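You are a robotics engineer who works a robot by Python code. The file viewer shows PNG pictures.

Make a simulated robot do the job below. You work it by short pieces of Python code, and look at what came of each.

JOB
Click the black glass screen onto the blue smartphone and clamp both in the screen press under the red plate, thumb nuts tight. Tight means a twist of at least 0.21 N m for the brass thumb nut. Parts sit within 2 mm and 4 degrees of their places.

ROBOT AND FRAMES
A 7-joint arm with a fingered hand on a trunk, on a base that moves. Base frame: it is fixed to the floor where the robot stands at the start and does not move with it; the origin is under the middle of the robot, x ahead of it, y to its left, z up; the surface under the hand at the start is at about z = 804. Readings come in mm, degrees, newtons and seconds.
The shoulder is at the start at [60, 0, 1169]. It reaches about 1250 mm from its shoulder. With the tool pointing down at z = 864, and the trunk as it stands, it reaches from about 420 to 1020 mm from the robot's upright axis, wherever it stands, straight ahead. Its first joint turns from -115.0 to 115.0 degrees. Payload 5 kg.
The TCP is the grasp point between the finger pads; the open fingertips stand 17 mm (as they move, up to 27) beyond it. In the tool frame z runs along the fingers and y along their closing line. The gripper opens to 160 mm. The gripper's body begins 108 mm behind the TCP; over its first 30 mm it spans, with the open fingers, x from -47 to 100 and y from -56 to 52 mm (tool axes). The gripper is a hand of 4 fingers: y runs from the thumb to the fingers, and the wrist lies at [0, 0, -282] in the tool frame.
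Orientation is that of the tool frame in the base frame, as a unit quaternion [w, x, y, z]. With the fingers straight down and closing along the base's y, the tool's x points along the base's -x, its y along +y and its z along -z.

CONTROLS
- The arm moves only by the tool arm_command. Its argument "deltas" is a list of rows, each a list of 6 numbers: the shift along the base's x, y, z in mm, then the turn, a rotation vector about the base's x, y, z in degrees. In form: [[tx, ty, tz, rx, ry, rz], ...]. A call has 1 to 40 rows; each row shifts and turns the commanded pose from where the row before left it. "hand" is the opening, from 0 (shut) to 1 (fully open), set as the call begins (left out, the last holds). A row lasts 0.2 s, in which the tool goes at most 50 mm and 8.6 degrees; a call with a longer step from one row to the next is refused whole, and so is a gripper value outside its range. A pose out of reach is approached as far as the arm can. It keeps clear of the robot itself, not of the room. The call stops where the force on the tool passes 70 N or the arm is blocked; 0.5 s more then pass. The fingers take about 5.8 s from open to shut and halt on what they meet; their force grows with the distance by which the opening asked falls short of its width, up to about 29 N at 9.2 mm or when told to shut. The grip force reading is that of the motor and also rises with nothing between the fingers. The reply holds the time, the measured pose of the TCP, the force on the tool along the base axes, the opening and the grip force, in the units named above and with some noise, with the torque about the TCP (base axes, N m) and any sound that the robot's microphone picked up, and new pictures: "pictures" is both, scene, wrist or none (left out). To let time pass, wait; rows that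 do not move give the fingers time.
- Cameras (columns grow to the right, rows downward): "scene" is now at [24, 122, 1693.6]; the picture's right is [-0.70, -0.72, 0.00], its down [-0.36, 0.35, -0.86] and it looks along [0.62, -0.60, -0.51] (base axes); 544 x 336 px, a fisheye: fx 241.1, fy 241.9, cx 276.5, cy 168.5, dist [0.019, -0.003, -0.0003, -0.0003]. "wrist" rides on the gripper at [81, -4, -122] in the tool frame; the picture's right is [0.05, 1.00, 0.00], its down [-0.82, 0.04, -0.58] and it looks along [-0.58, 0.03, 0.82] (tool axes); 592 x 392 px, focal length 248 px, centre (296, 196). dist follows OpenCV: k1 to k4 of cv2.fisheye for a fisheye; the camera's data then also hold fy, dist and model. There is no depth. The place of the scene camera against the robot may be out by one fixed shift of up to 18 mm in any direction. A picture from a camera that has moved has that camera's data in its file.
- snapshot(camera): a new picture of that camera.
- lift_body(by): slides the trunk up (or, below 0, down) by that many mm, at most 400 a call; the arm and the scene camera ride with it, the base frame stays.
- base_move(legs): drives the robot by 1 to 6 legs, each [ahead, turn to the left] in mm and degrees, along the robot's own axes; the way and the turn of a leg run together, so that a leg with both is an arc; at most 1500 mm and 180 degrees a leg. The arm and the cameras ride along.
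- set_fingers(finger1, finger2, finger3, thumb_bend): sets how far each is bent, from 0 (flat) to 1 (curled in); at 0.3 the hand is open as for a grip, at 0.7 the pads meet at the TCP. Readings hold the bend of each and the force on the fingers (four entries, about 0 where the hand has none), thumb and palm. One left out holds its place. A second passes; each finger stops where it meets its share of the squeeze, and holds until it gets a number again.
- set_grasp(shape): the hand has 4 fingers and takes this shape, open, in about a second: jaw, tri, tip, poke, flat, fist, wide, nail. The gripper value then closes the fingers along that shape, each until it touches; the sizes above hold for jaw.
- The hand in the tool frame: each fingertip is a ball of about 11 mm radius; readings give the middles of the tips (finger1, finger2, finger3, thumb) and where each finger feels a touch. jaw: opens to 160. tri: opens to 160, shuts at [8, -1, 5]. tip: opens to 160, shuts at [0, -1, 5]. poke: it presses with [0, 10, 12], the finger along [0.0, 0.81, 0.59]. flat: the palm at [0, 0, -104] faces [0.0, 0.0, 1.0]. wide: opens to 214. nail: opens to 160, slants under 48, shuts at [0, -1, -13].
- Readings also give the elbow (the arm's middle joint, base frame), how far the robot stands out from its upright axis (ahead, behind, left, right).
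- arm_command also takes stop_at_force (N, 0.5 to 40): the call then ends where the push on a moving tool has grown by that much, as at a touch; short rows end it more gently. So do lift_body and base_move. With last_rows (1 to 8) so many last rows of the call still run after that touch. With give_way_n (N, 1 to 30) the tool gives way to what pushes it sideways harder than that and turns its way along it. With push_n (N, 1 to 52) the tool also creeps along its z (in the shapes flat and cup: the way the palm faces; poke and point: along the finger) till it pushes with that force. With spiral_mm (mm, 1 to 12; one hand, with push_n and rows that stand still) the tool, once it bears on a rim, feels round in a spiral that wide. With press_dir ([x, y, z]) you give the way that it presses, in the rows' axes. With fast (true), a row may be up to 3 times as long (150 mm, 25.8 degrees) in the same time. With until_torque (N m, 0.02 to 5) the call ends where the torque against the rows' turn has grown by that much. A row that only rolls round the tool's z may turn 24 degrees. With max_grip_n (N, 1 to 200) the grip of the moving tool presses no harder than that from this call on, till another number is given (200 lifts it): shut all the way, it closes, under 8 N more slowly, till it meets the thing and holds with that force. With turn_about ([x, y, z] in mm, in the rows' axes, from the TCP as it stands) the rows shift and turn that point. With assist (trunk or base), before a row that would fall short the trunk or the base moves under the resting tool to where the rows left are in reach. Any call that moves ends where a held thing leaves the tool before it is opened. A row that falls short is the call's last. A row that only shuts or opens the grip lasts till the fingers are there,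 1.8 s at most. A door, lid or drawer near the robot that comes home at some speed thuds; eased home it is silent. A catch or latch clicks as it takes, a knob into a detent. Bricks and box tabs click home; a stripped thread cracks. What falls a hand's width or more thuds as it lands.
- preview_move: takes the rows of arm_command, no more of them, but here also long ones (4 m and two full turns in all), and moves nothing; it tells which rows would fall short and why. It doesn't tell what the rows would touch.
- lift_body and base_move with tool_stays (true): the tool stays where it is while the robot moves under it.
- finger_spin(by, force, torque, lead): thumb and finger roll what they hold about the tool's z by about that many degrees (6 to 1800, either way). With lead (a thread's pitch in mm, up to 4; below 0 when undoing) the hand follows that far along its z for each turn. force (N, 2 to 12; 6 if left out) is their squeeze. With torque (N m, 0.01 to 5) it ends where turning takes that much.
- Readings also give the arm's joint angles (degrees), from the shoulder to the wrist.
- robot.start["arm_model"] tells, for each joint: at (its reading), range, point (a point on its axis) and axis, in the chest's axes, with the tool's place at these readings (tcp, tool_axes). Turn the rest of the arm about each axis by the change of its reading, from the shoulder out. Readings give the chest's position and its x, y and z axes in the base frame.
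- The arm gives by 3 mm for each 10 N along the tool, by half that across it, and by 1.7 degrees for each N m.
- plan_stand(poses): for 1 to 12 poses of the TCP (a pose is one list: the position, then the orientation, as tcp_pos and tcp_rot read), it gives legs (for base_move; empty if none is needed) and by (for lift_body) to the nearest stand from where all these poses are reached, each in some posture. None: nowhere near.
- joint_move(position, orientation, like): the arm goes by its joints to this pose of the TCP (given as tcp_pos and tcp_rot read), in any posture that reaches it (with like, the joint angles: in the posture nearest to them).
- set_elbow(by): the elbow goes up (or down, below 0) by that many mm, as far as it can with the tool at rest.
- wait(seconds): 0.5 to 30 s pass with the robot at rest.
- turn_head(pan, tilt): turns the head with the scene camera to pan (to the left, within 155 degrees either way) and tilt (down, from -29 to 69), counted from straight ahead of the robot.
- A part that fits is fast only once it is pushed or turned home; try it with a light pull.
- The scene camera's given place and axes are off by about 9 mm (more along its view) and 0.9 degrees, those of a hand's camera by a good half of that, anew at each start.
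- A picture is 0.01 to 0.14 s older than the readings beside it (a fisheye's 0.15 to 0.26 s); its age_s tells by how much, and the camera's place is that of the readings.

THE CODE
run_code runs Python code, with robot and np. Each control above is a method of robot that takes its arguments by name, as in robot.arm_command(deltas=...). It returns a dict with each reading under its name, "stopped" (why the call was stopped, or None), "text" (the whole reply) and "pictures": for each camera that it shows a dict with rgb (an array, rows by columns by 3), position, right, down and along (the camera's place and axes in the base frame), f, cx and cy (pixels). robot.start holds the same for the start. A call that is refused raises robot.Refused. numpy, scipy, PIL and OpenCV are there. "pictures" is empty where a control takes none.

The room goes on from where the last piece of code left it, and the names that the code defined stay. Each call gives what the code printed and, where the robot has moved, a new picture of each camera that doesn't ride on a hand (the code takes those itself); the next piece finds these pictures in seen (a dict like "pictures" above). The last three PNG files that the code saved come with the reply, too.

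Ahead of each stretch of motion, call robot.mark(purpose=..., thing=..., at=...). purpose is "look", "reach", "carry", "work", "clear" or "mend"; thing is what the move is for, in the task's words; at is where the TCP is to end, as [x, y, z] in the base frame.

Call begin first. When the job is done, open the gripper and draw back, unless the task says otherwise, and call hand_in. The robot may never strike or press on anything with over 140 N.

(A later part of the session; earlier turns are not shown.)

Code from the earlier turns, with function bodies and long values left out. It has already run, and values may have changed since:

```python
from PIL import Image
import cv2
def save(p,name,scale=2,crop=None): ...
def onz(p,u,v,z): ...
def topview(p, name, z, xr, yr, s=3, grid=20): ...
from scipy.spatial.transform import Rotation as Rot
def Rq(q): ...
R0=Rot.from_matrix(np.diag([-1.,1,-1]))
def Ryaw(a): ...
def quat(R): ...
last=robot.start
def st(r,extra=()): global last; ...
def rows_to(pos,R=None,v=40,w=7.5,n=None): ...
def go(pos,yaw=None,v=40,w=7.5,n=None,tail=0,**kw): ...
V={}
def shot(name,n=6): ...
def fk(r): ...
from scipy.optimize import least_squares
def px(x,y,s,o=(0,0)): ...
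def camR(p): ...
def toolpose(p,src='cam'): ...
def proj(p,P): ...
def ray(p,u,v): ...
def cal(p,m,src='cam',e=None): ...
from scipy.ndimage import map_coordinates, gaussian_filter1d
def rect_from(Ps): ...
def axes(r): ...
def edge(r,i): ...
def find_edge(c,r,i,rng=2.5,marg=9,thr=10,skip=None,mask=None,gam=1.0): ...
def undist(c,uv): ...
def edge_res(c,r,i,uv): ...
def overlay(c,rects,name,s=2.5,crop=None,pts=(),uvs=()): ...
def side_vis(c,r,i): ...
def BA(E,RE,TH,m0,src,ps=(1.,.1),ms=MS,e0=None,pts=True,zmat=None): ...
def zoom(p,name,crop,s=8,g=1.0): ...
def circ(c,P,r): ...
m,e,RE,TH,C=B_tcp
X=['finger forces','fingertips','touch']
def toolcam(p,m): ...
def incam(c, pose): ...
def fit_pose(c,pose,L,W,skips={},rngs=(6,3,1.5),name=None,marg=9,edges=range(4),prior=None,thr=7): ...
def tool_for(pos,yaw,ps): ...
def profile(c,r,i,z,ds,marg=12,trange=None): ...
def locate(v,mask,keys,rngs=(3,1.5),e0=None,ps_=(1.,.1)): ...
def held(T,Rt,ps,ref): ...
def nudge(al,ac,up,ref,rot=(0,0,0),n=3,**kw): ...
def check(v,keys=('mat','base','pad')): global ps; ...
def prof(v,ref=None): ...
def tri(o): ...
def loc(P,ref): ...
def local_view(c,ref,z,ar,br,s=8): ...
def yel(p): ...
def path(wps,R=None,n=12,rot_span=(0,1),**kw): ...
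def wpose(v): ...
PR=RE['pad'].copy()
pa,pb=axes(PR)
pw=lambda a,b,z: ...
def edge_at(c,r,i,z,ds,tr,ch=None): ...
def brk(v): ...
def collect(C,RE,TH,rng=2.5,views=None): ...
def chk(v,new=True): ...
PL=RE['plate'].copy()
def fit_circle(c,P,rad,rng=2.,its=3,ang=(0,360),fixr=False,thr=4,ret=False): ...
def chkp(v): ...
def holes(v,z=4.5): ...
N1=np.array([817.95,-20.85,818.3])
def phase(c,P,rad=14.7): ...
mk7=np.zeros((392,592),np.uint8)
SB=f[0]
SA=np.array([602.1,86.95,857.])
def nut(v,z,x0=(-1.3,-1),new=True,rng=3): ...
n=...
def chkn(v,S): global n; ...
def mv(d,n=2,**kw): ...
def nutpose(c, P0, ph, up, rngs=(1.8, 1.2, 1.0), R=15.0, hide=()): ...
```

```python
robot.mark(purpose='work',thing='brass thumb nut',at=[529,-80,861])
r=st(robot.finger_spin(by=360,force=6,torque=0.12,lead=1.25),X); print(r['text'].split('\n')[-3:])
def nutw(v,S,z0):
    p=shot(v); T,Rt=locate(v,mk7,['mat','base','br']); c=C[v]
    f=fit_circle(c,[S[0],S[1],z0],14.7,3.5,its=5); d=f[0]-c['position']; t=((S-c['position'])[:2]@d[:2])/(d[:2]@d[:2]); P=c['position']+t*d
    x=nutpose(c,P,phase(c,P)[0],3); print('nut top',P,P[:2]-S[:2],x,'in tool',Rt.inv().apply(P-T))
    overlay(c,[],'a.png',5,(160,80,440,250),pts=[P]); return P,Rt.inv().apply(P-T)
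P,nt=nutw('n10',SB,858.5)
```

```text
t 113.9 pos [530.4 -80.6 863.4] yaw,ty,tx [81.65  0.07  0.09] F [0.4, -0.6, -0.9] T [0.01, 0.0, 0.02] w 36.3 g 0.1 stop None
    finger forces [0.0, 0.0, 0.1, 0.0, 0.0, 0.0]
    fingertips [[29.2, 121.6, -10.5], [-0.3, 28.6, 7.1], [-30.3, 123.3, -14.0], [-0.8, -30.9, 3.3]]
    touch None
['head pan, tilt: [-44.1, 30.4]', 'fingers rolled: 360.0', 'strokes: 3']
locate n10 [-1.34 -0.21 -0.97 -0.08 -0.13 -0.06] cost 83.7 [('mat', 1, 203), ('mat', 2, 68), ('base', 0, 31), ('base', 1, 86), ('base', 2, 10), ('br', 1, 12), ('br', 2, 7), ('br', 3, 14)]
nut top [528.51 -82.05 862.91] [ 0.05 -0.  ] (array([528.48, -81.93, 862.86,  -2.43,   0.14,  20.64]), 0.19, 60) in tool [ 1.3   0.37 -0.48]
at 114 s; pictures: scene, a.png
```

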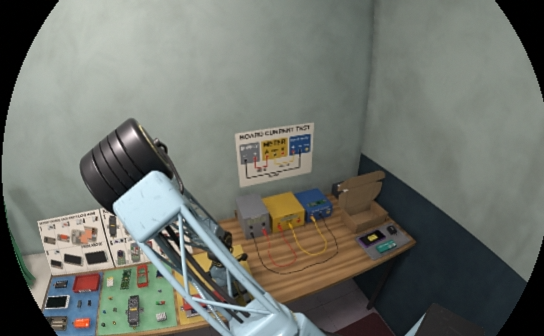

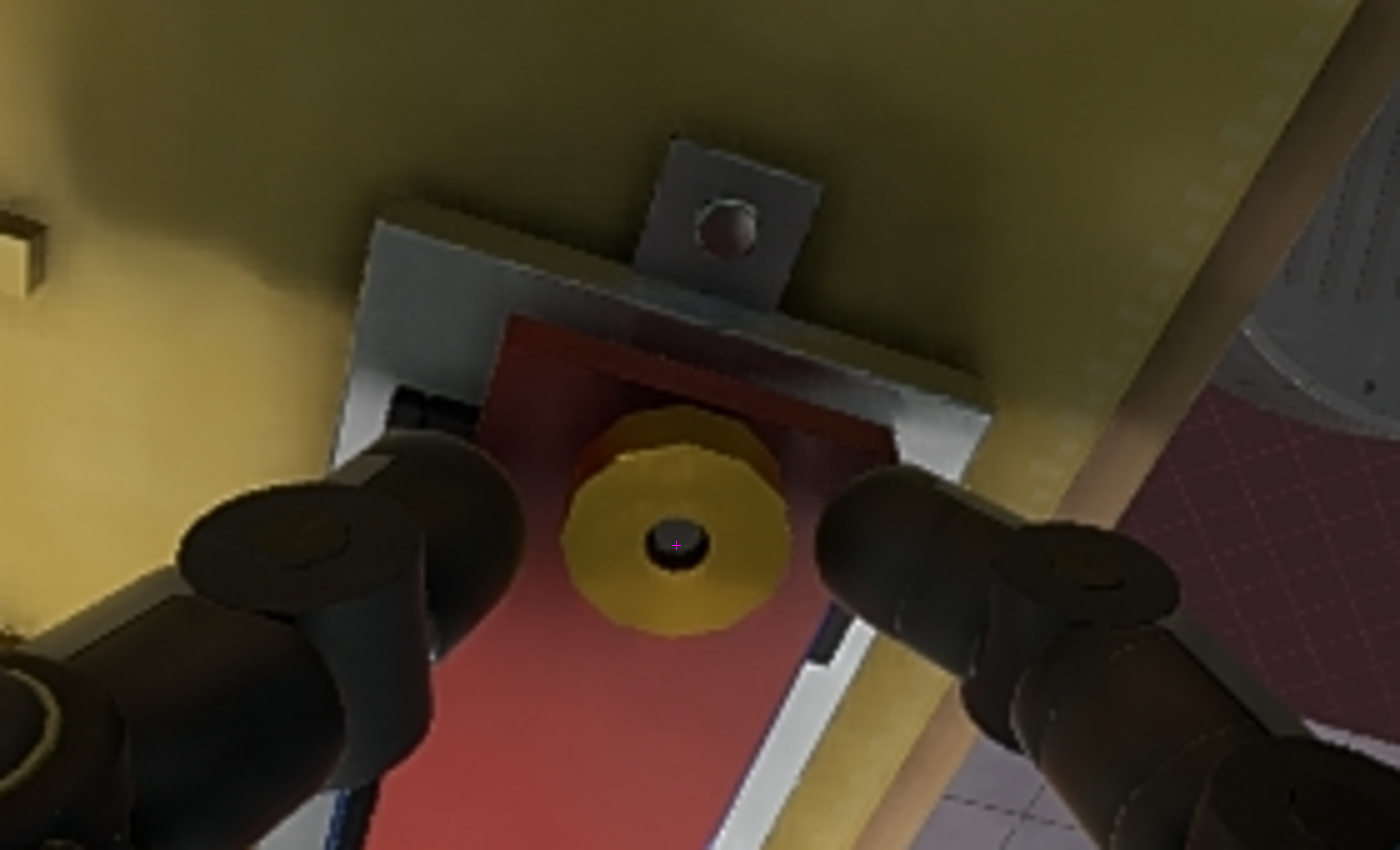

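```python
print(last['text'])
def bore(vs,name='a.png',s=24):
    ims=[]
    for v in vs:
        c=toolcam(V[v],m); f=fit_circle(c,[-2,-.5,4.3],14.7,3.5,its=5); u=proj(c,f[0]); g=np.arange(-10,10,1/s); U,W_=np.meshgrid(u[0]+g,u[1]+g)
        im=cv2.remap(V[v]['rgbf'],U.astype(np.float32),W_.astype(np.float32),cv2.INTER_CUBIC); im=(np.clip(im/np.percentile(im,99.5),0,1)**.6*255).astype(np.uint8); im[10*s,::4]=(0,255,0); im[::4,10*s]=(0,255,0); ims.append(im); print(v,f[0])
    Image.fromarray(np.hstack(ims)).save(name)
bore(['n9','n10']); overlay(C['n10'],[RE['base'],RE['mat'],RE['br']],'b.png',2.5,pts=[SB,SA])
c=toolcam(V['n9'],m); print(proj(c,np.array([-2,-.5,4.3]))-proj(c,np.array([-2,-.5,5.3])),proj(c,np.array([-5.1,-.5,4.3]))-proj(c,np.array([-2,-.5,4.3])))
```

```text
time: 113.9
tcp_pos: [530.4, -80.6, 863.4]
tcp_rot: [0.0, -0.654, 0.757, 0.001]
ft_force: [0.4, -0.6, -0.9]
mean force: [-0.19, -0.46, -0.17]
ft_torque: [0.01, 0.0, 0.02]
gripper_width: 36.3
grip_force: 0.1
shape: tip
bend: [0.04, 0.61, 0.02, 0.61]
finger forces: [0.0, 0.0, 0.1, 0.0, 0.0, 0.0]
fingertips: [[29.2, 121.6, -10.5], [-0.3, 28.6, 7.1], [-30.3, 123.3, -14.0], [-0.8, -30.9, 3.3]]
joint angles: [-22.7, 38.6, -37.7, 131.0, 55.4, 27.9, 127.9]
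elbow: [382.4, 105.5, 1541.1]
trunk travel left (down, up): [-524.0, 466.0]
robot x, y, heading: [-1.4, 1.8, -0.0]
stands out: [614.0, 310.0, 350.0, 350.0]
chest position: [-0.0, 0.5, 1172.7]
chest axes: [[1.0, 0.0, -0.0001], [0.0, 1.0, -0.0001], [0.0001, 0.0001, 1.0]]
head pan, tilt: [-44.1, 30.4]
fingers rolled: 360.0
strokes: 3
n9 [-3.36 -0.86  4.3 ]
n10 [-1.92  0.57  4.3 ]
[-0.    0.85] [-0.24  3.91]
at 114 s; pictures: a.png, b.png
```

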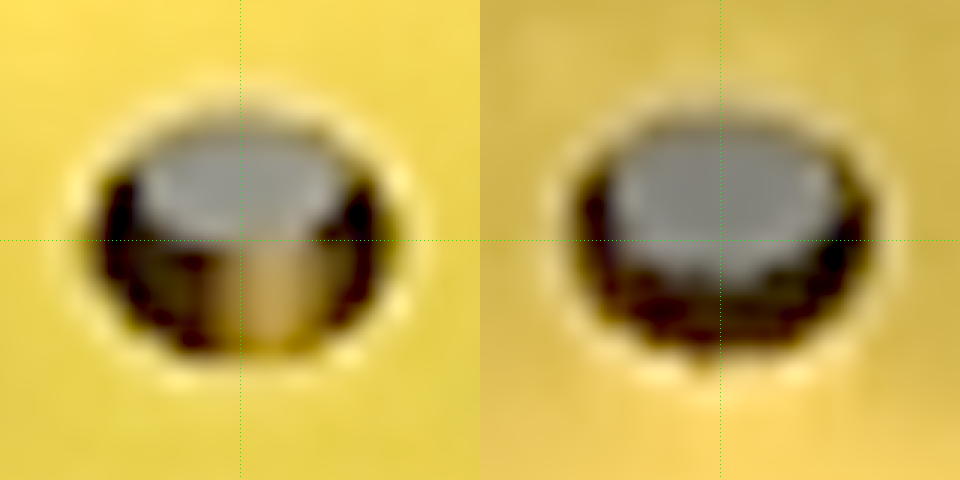

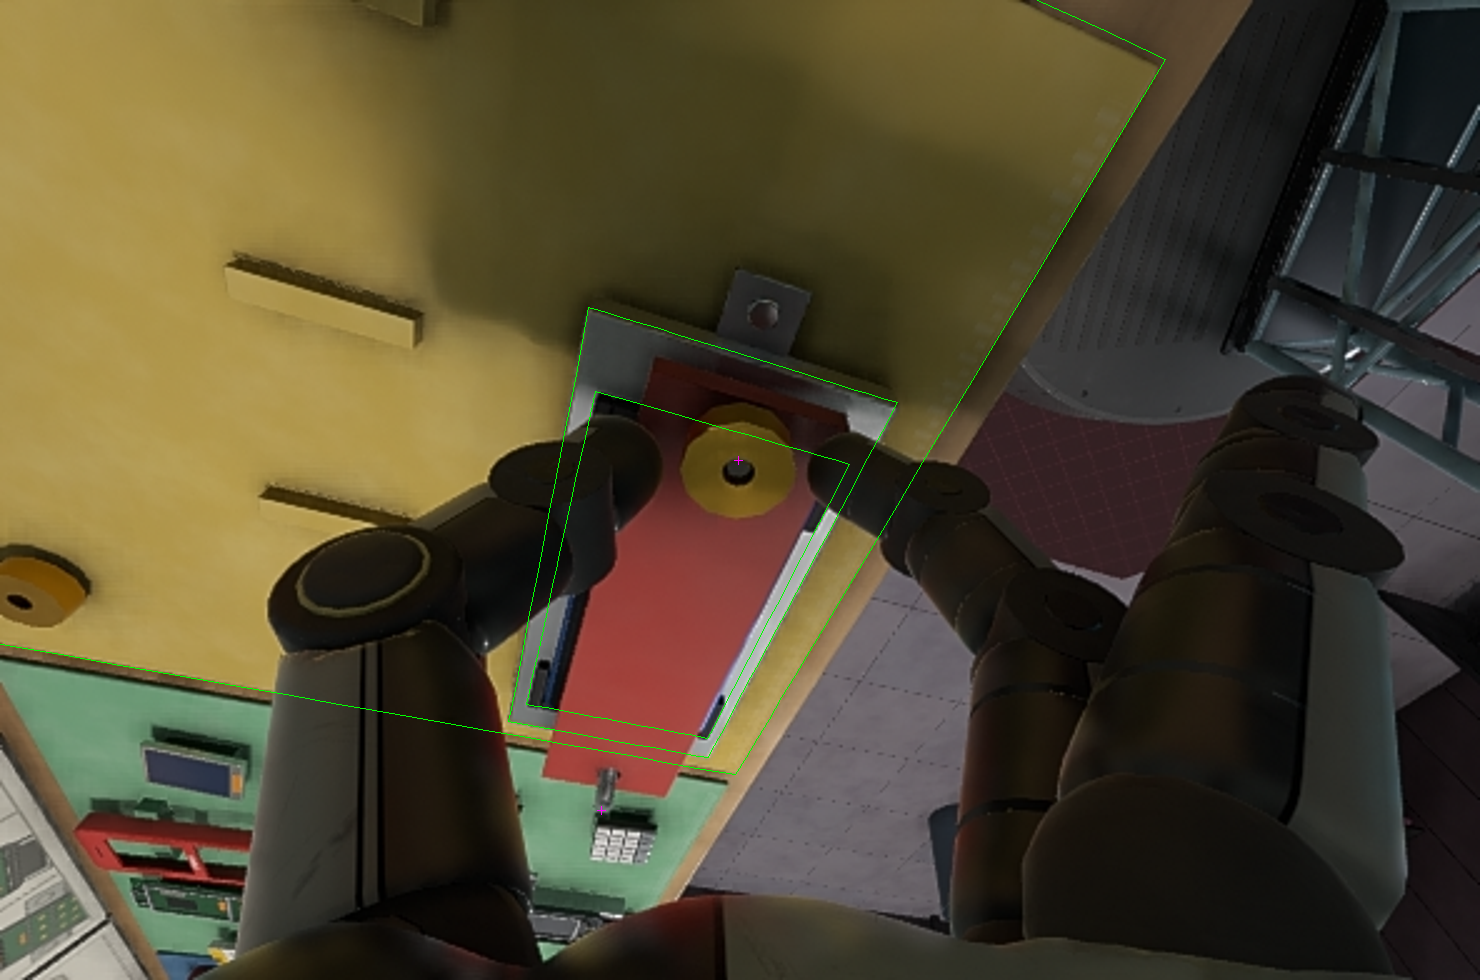

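```python
r=st(robot.finger_spin(by=1000,force=7,torque=0.12,lead=0.5),X+['joint angles']); print(r['text'].split('\n')[-4:])
p=shot('n11'); bore(['n10','n11']); save(p,'b.png',2.5)
```

```text
t 176.7 pos [528.8 -80.8 860.2] yaw,ty,tx [160.55   0.36  -0.05] F [0.4, 0.6, -0.9] T [-0.01, -0.02, -0.01] w 32.9 g 0.1 stop None
    finger forces [0.0, 0.1, 0.0, 0.1, 0.0, 0.0]
    fingertips [[29.2, 121.6, -10.5], [0.4, 26.7, 5.6], [-30.0, 118.7, -9.7], [-0.2, -29.0, 4.0]]
    touch None
    joint angles [-8.7, 34.4, -21.2, 130.9, 35.5, 20.4, 66.5]
['chest axes: [[1.0, 0.0, -0.0001], [0.0, 1.0, -0.0001], [0.0001, 0.0001, 1.0]]', 'head pan, tilt: [-44.1, 30.4]', 'fingers rolled: 1000.0', 'strokes: 7']
n10 [-1.92  0.57  4.3 ]
n11 [-2.15 -0.3   4.3 ]
at 177 s; pictures: scene, a.png, b.png
```

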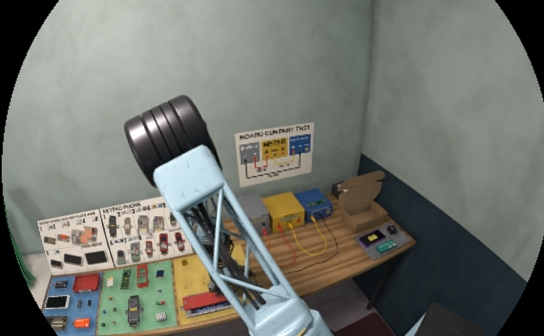

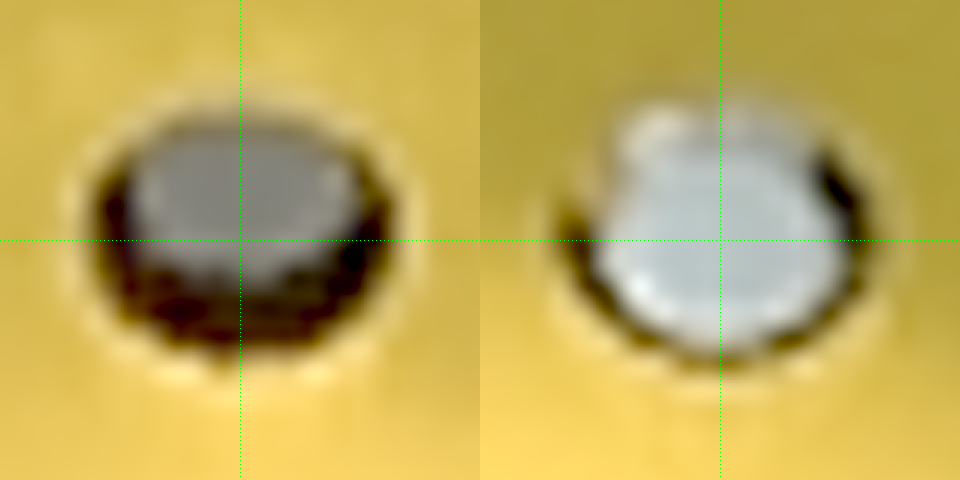

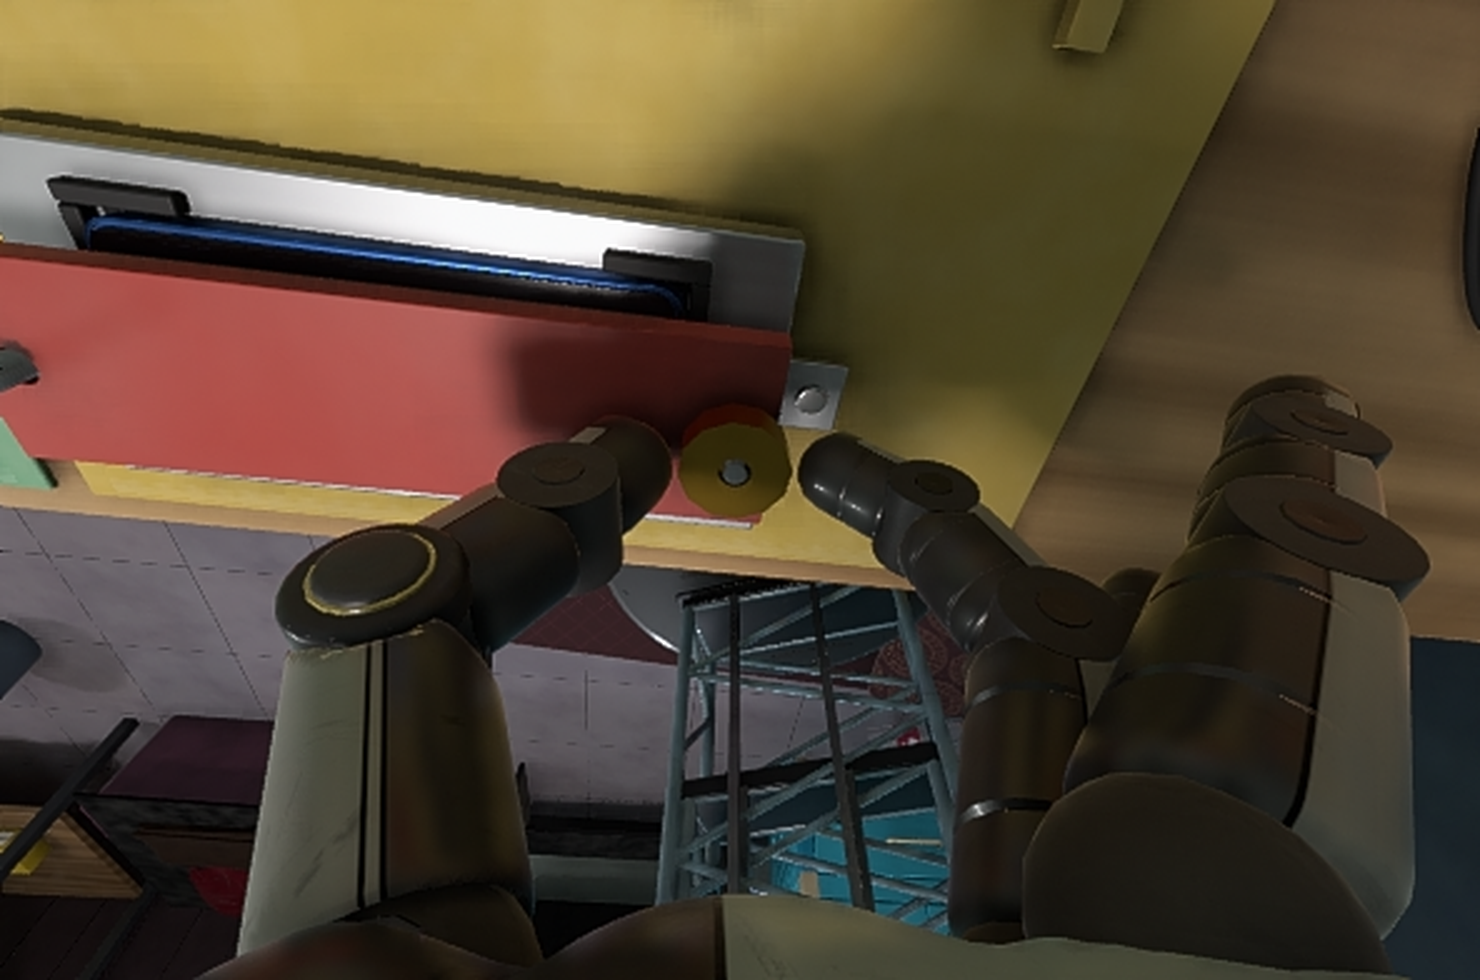

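```python
mk8=mk7.copy(); mk8[215:,:]=1
T,Rt=locate('n11',mk8,['mat','br']); PL2=np.r_[pw(0.3,-.8,841.35),PR[3],PL[4],PL[5]]
overlay(C['n11'],[RE['base'],RE['br'],PL2],'a.png',4,(0,30,360,240),pts=[SB,SA])
dd=np.arange(-4,4.01,.1)
def red(c):
    q=dict(c); f=c['rgbf']; y=np.clip(f[...,0]-f[...,1],0,None)/(f.sum(-1)+20)*400; q['rgbf']=np.stack([y,0*y,0*y],-1); return q
for tr in((-45,-25),(-20,10),(20,50),(60,100)): print(tr,edge_at(red(C['n11']),PL2,1,841.35,dd,tr),edge_at(C['n11'],PL2,0,841.35,dd,tr))
print(edge_at(C['n11'],PL2,0,841.35,dd,(-100,-70)))
c=C['n11']; f=fit_circle(c,[SB[0],SB[1],855.5],14.7,3,its=5); print(f,f[0]-SB)
```

```text
locate n11 [ 0.25 -1.52 -0.29  0.04  0.09 -0.02] cost 73.8 [('mat', 1, 54), ('mat', 2, 9), ('mat', 3, 115), ('br', 0, 30), ('br', 0, 30), ('br', 2, 26), ('br', 3, 17)]
(-45, -25) 1.7 0.2
(-20, 10) -0.6 0.0
(20, 50) -0.4 -0.2
(60, 100) -0.1 -0.5
0.5
(array([527.04, -81.3 , 855.5 ]), np.float64(14.83), 0.36, 72) [-1.41  0.74 -1.5 ]
at 177 s; pictures: a.png
```

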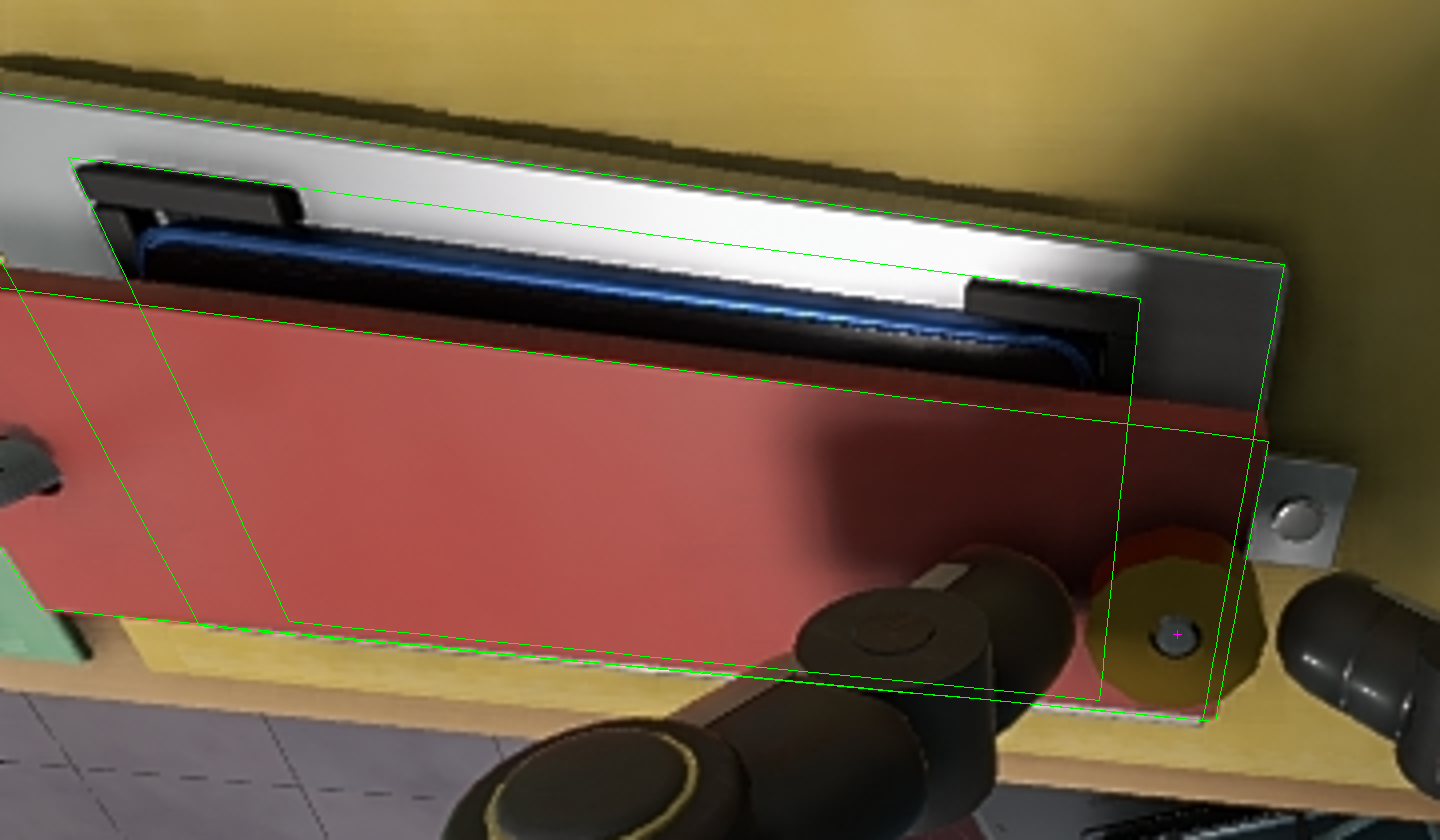

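```python
def yaw_now(): return (Rq(last['tcp_rot'])*R0.inv()).as_euler('zyx',degrees=True)[0]
def turn(deg,step=20,dz=0,**kw):
    k=int(np.ceil(abs(deg)/step)); return st(robot.arm_command(deltas=[[0,0,dz/k,0,0,deg/k]]*k,**kw),X+['joint angles',"joints allow a turn about the tool's z of"])
r=turn(190,22,dz=.8,hand=0.24)
n=nut('n12',4.3,(-2,-.5)); print(last['tcp_pos'])
```

```text
t 179.0 pos [528.6 -81.4 862.7] yaw,ty,tx [-8.83 -0.81  0.05] F [0.0, 0.4, -0.5] T [-0.01, 0.03, 0.0] w 38.2 g 0.0 stop None
    finger forces [0.1, 0.0, 0.1, 0.1, 0.0, 0.1]
    fingertips [[30.1, 121.9, -12.4], [-0.5, 29.8, 6.3], [-29.6, 125.3, -15.5], [0.1, -31.8, 4.1]]
    touch None
    joint angles [27.5, 33.7, 19.9, 131.7, -35.3, 18.7, -58.1]
    joints allow a turn about the tool's z of [330.0, -150.0]
n12 hole (array([-2.11,  1.48,  4.3 ]), np.float64(3.07), 0.21, 72) rim (array([-1.84,  1.48,  4.3 ]), np.float64(14.7), 0.21, 72) phase (np.float64(4.4), np.float64(0.18))
[528.6, -81.4, 862.7]
at 179 s; pictures: scene, a.png
```

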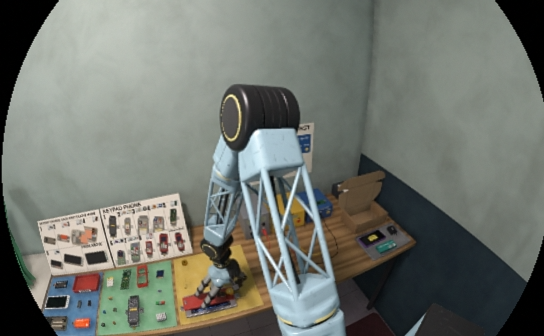

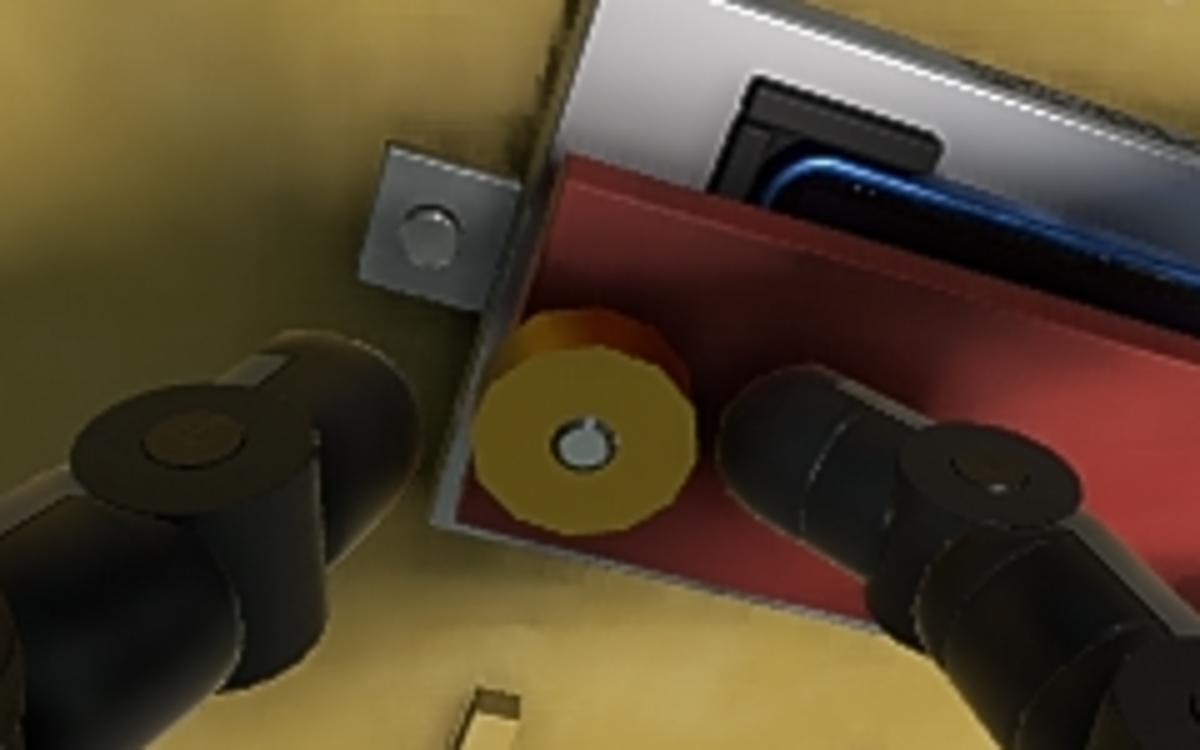

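```python
d0=Rq(last['tcp_rot']).apply([-.9,1.3,0])
r=st(robot.arm_command(deltas=[[d0[0],d0[1],-1.0,0,.4,0],[0]*6,[0]*6,[0]*6,[0]*6],hand=0,max_grip_n=18),X)
if last['grip_force']<12: r=st(robot.arm_command(deltas=[[0]*6]*2),X)
r=turn(-290,14.5,dz=-.8,until_torque=0.12); print(r['text'].split('\n')[-2:])
p=shot('n13'); bore(['n12','n13']); save(p,'b.png',2)
```

```text
t 180.5 pos [530.3 -81.9 860.1] yaw,ty,tx [-9.29 -0.12  0.1 ] F [-1.1, -1.3, -1.5] T [0.02, -0.01, -0.05] w 24.0 g 18.3 stop None
    finger forces [0.1, 15.7, 0.0, 0.0, 16.6, 0.1]
    fingertips [[30.3, 110.2, -3.5], [-0.2, 20.8, 6.3], [-29.3, 108.5, -2.0], [0.5, -25.4, 3.8]]
    touch [None, [1.1, 14.5, 5.6], None, [-0.2, -14.5, 4.2]]
t 185.0 pos [530.4 -81.9 859.8] yaw,ty,tx [60.1   0.02  0.26] F [-1.8, -4.4, -0.1] T [-0.03, 0.02, 0.09] w 22.9 g 18.5 stop None
    finger forces [0.0, 16.3, 0.0, 0.1, 16.6, 0.0]
    fingertips [[30.1, 100.0, 3.3], [-0.2, 22.3, 6.1], [-29.8, 103.6, 0.7], [-0.2, -23.7, 3.8]]
    touch [None, [-1.2, 13.9, 5.7], None, [-0.4, -14.3, 4.3]]
    joint angles [-27.4, 41.8, -43.5, 131.0, 61.9, 31.6, 144.0]
    joints allow a turn about the tool's z of [40.0, -360.0]
['chest axes: [[1.0, -0.0002, -0.0001], [0.0002, 1.0, 0.0003], [0.0001, -0.0003, 1.0]]', 'head pan, tilt: [-44.1, 30.4]']
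n12 [-1.83  1.47  4.3 ]
n13 [-1.04  0.21  4.3 ]
at 185 s; pictures: scene, a.png, b.png
```

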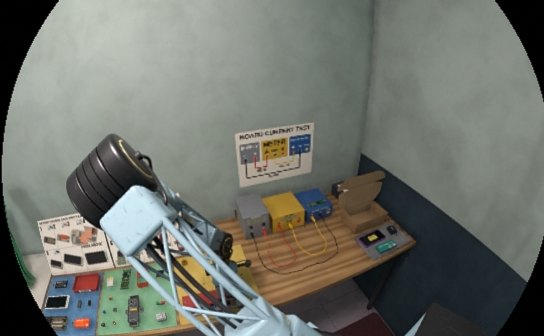

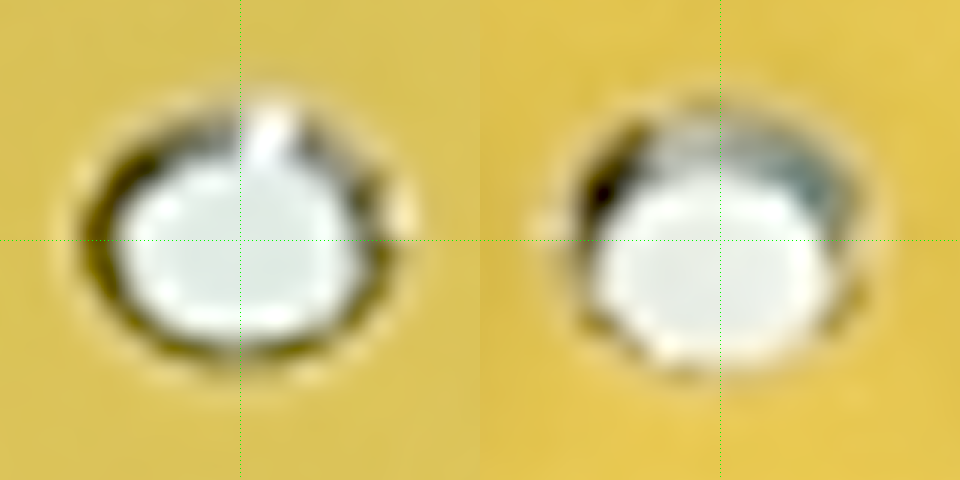

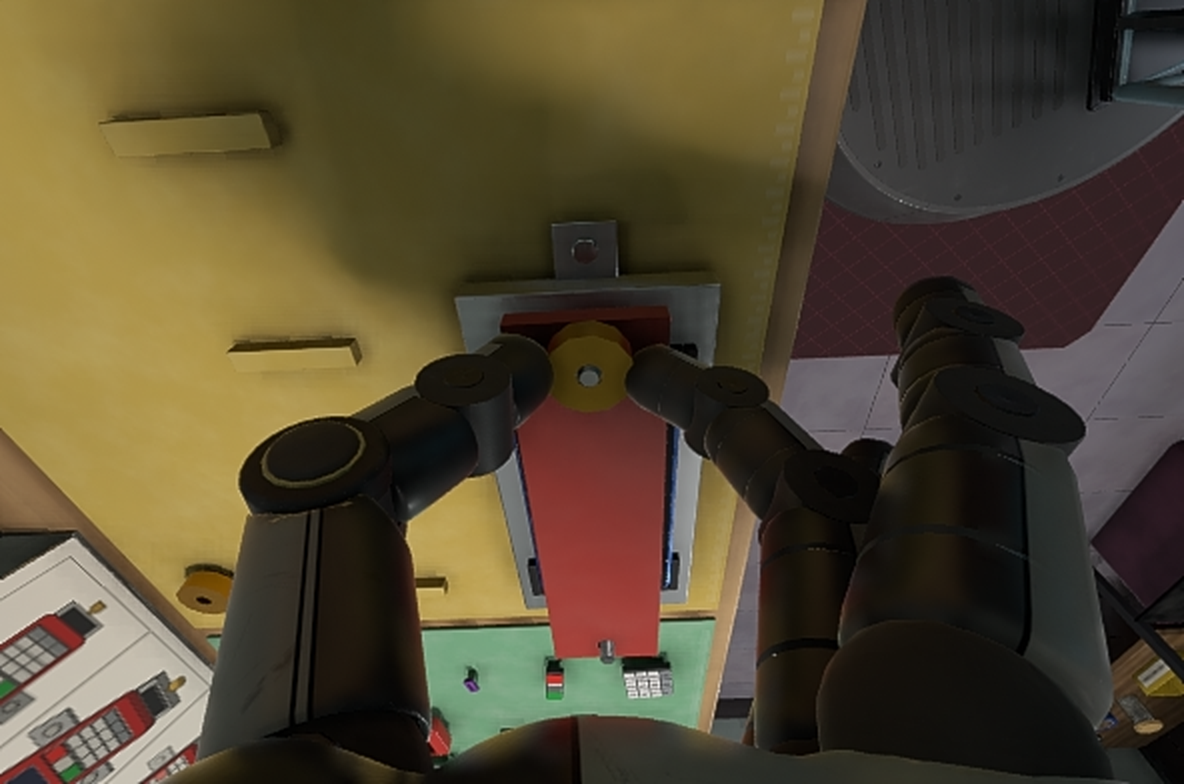

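```python
mk9=np.zeros((392,592),np.uint8)
cv2.fillPoly(mk9,[np.array([(90,392),(112,230),(165,200),(205,175),(245,160),(330,160),(345,168),(390,185),(425,225),(440,140),(475,130),(520,150),(565,230),(565,392),(372,392),(375,255),(340,212),(255,212),(245,240),(218,255),(222,392)])],1)
T,Rt=locate('n13',mk9,['mat','base'])
for v in('n10','n13'):
    c=C[v]; dd=np.arange(-8,25,.1); ed=edge_at(red(c),PL2,2,841.35,dd,(10,24)); cl=loc(c['position'],PL2); print(v,ed,'rise of far end',ed*(cl[2]-841.35)/(103.65+ed-cl[0]))
overlay(C['n13'],[RE['base'],PL2],'a.png',5,(190,130,410,350),pts=[SB,SA])
```

```text
locate n13 [-2.37  0.07 -0.66 -0.02 -0.11 -0.01] cost 64.1 [('mat', 0, 98), ('mat', 1, 171), ('mat', 2, 63), ('base', 0, 28), ('base', 1, 85), ('base', 2, 17)]
n10 -1.5 rise of far end -0.8161237265262264
n13 13.3 rise of far end 6.563560605123093
at 185 s; pictures: a.png
```

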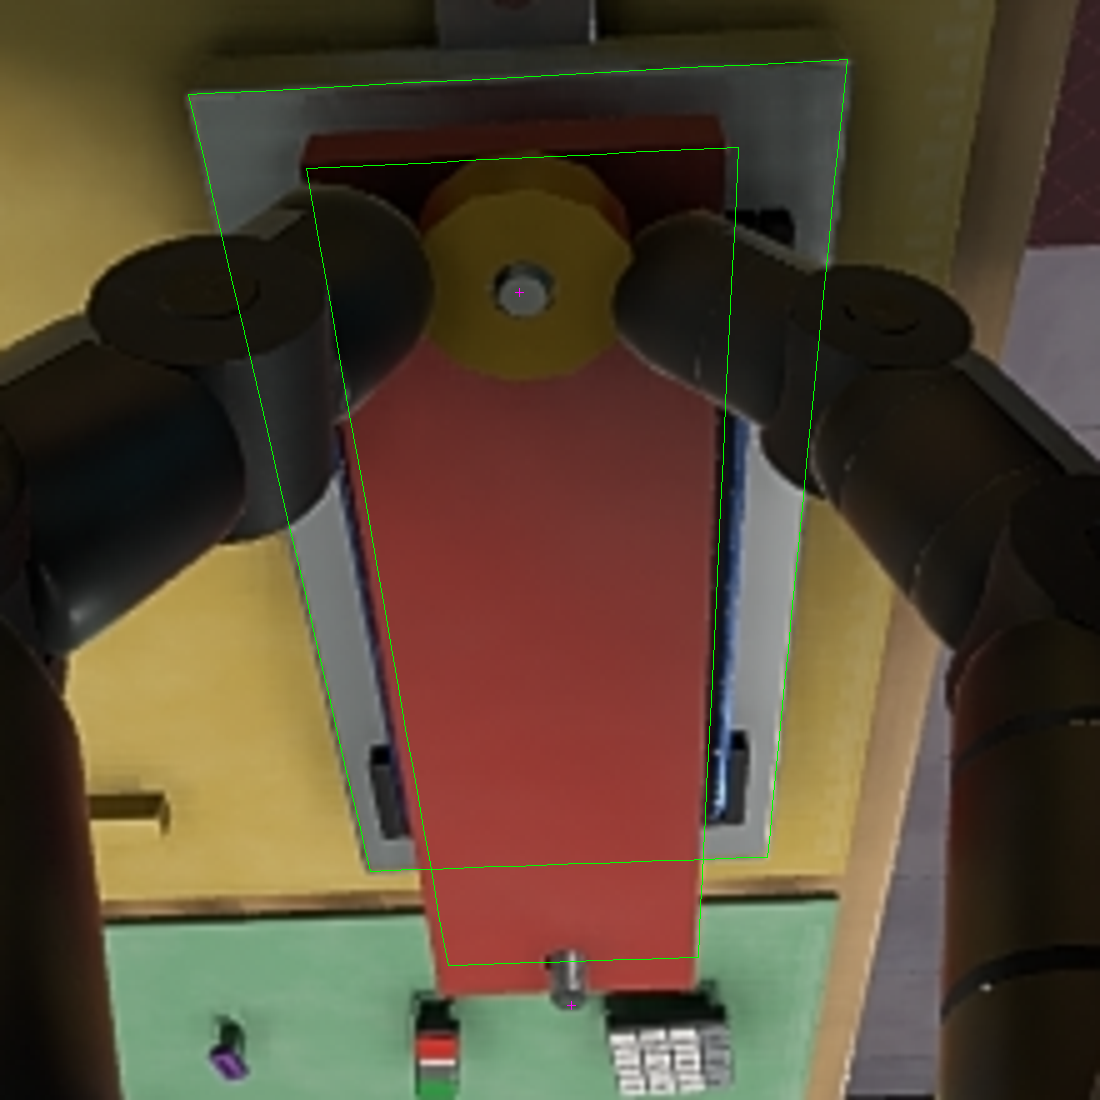

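```python
robot.mark(purpose='mend',thing='brass thumb nut',at=[529,-81,860])
r=st(robot.arm_command(deltas=[[-.1,0,.05,0,0,12.5]]*8),X)
p=shot('n14'); T,Rt=locate('n14',mk8,['mat','br']); dd=np.arange(-5,8,.1)
for tr in((-20,10),(20,50),(60,100)): print(tr,edge_at(red(C['n14']),PL2,1,841.35,dd,tr),edge_at(C['n14'],PL2,0,841.35,np.arange(-6,3,.1),tr))
overlay(C['n14'],[RE['base'],RE['br'],PL2],'a.png',4,(0,30,360,240),pts=[SB,SA]); bore(['n11','n13','n14'],'b.png',20)
```

```text
t 187.0 pos [530.  -81.4 860.1] yaw,ty,tx [160.19   0.19  -0.43] F [-1.9, -5.5, 0.0] T [-0.08, 0.01, -0.05] w 22.9 g 18.2 stop None
    finger forces [0.0, 18.8, 0.0, 0.0, 14.1, 0.1]
    fingertips [[30.1, 100.0, 3.3], [-0.3, 23.2, 6.0], [-29.8, 103.6, 0.7], [0.0, -22.3, 4.1]]
    touch [None, [-0.4, 15.0, 5.7], None, [-1.3, -12.9, 3.9]]
locate n14 [-0.65  0.39 -0.75 -0.17  0.07 -0.24] cost 30.9 [('mat', 1, 51), ('mat', 3, 112), ('br', 0, 30), ('br', 0, 30), ('br', 2, 25), ('br', 3, 18)]
(-20, 10) -0.4 -0.0
(20, 50) -0.1 -0.1
(60, 100) 0.4 -0.2
n11 [-2.15 -0.3   4.3 ]
n13 [-1.04  0.21  4.3 ]
n14 [-1.66  1.18  4.3 ]
at 187 s; pictures: scene, a.png, b.png
```

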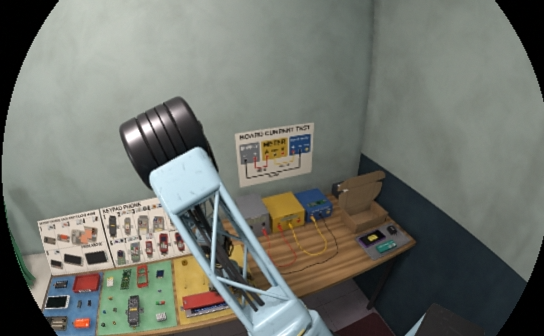

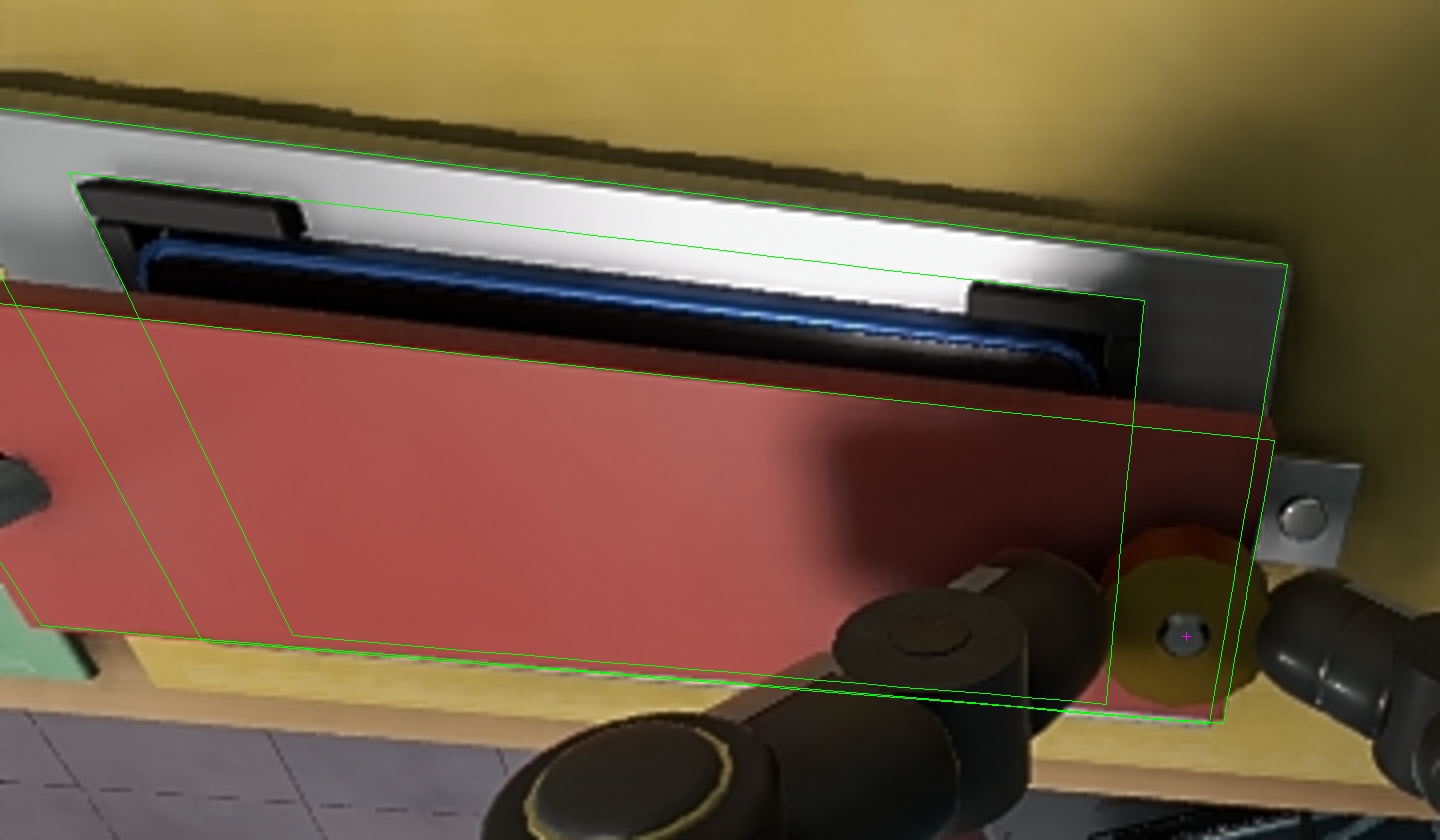

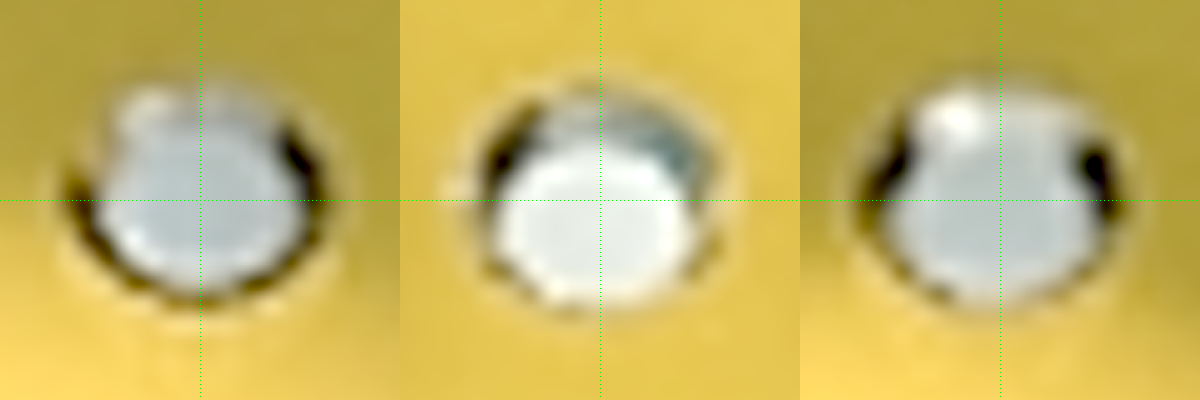

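```python
Bc,rs=tri({'v0':px(441,377,2),'v1':px(689,418,2),'v2':px(947,214,2)}); NR=np.r_[N1,PR[3],0,0]; print(Bc,rs,loc(Bc,NR))
ns=[np.cross(ray(C[v],*px(*a,2)),ray(C[v],*px(*b,2))) for v,a,b in(('v0',(441,377),(367,545)),('v1',(689,418),(782,645)),('v2',(947,214),(1184,268)))]
ns=np.array([x/np.linalg.norm(x) for x in ns]); dd_=np.linalg.svd(ns)[2][-1]; dd_*=np.sign(dd_[2]); print(dd_@pa,dd_@pb,dd_[2],np.degrees(np.arcsin(dd_[2])))
print(tri({'v0':px(620,368,2),'v1':px(827,263,2)}))
topview(C['v1'],'a.png',810,(640,920),(-200,180),3.5)
```

```text
[851.96 -83.1  810.37] [array([ 0.1, -0.2]), array([-0.3,  1.6]), array([-1. , -1.3])] [-43.36  56.14 810.37]
-0.014792050502938393 0.5936618951705603 0.804578616086966 53.56957957068926
(array([826.86, 108.71, 819.05]), [array([-0. ,  0.6]), array([-0.5, -0.4])])
at 187 s; pictures: a.png
```

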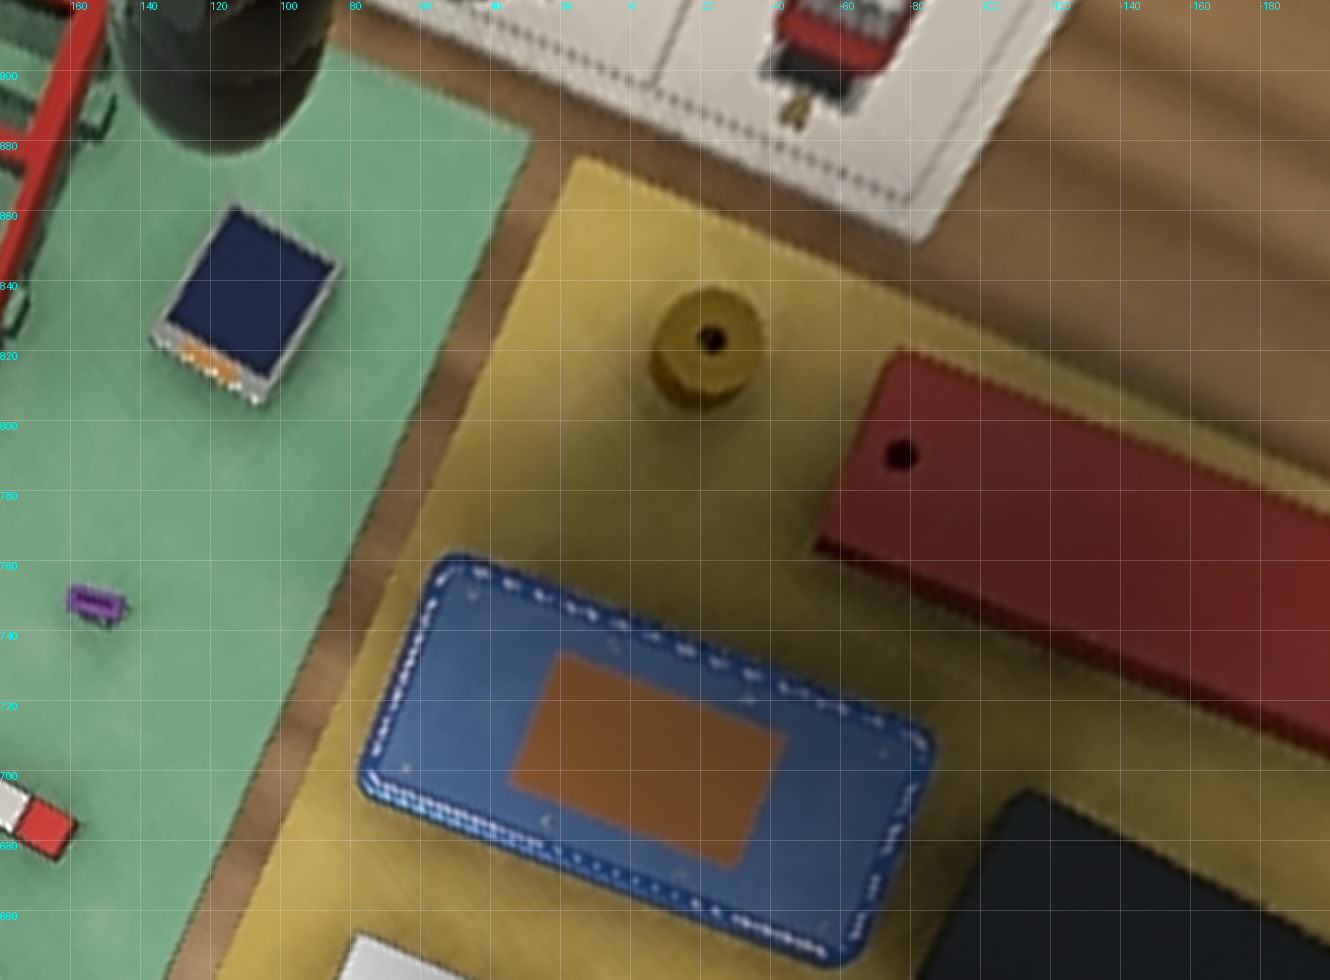

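```python
robot.mark(purpose='clear',thing='brass thumb nut',at=[530,-82,885])
r=st(robot.arm_command(deltas=[[0]*6],hand=0.26))
st(robot.arm_command(deltas=[[0,0,6,0,0,0],[0,0,10,0,0,0],[1,0,10,0,0,0]]))
robot.mark(purpose='reach',thing='brass thumb nut',at=[818,-21,823])
PIN=np.array([-2.0,-.7,0]); Rn=Ryaw(171.3); tg=N1-Rn.apply(PIN)
path([[600,-68,905],[790,-27,880],[tg[0]-1,tg[1],840]],Rn,n=12)
zt=last['tcp_pos'][2]-818.4; n=nut('m1',zt,Rq(last['tcp_rot']).inv().apply(N1-last['tcp_pos'])[:2]); save(V['m1'],'b.png',2)
```

```text
t 190.0 pos [530.1 -81.4 860.4] yaw,ty,tx [159.96   0.19  -0.43] F [-0.3, -0.5, 0.6] T [0.07, -0.02, -0.02] w 47.0 g 0.0 stop None
t 191.1 pos [529.7 -78.8 886.2] yaw,ty,tx [160.42   0.36  -0.05] F [-0.4, 1.2, -0.2] T [-0.04, 0.01, 0.01] w 42.9 g 0.1 stop None
t 194.0 pos [818.9 -23.5 840.7] yaw,ty,tx [171.62   0.12  -0.11] F [0.1, 0.2, -0.7] T [0.02, 0.03, 0.05] w 42.9 g 0.1 stop None
m1 hole (array([-1.55, -1.  , 22.3 ]), np.float64(2.8), 0.37, 57) rim (array([-2.24, -2.83, 22.3 ]), np.float64(14.85), 0.66, 53) phase (np.float64(28.6), np.float64(0.11))
at 194 s; pictures: scene, a.png, b.png
```

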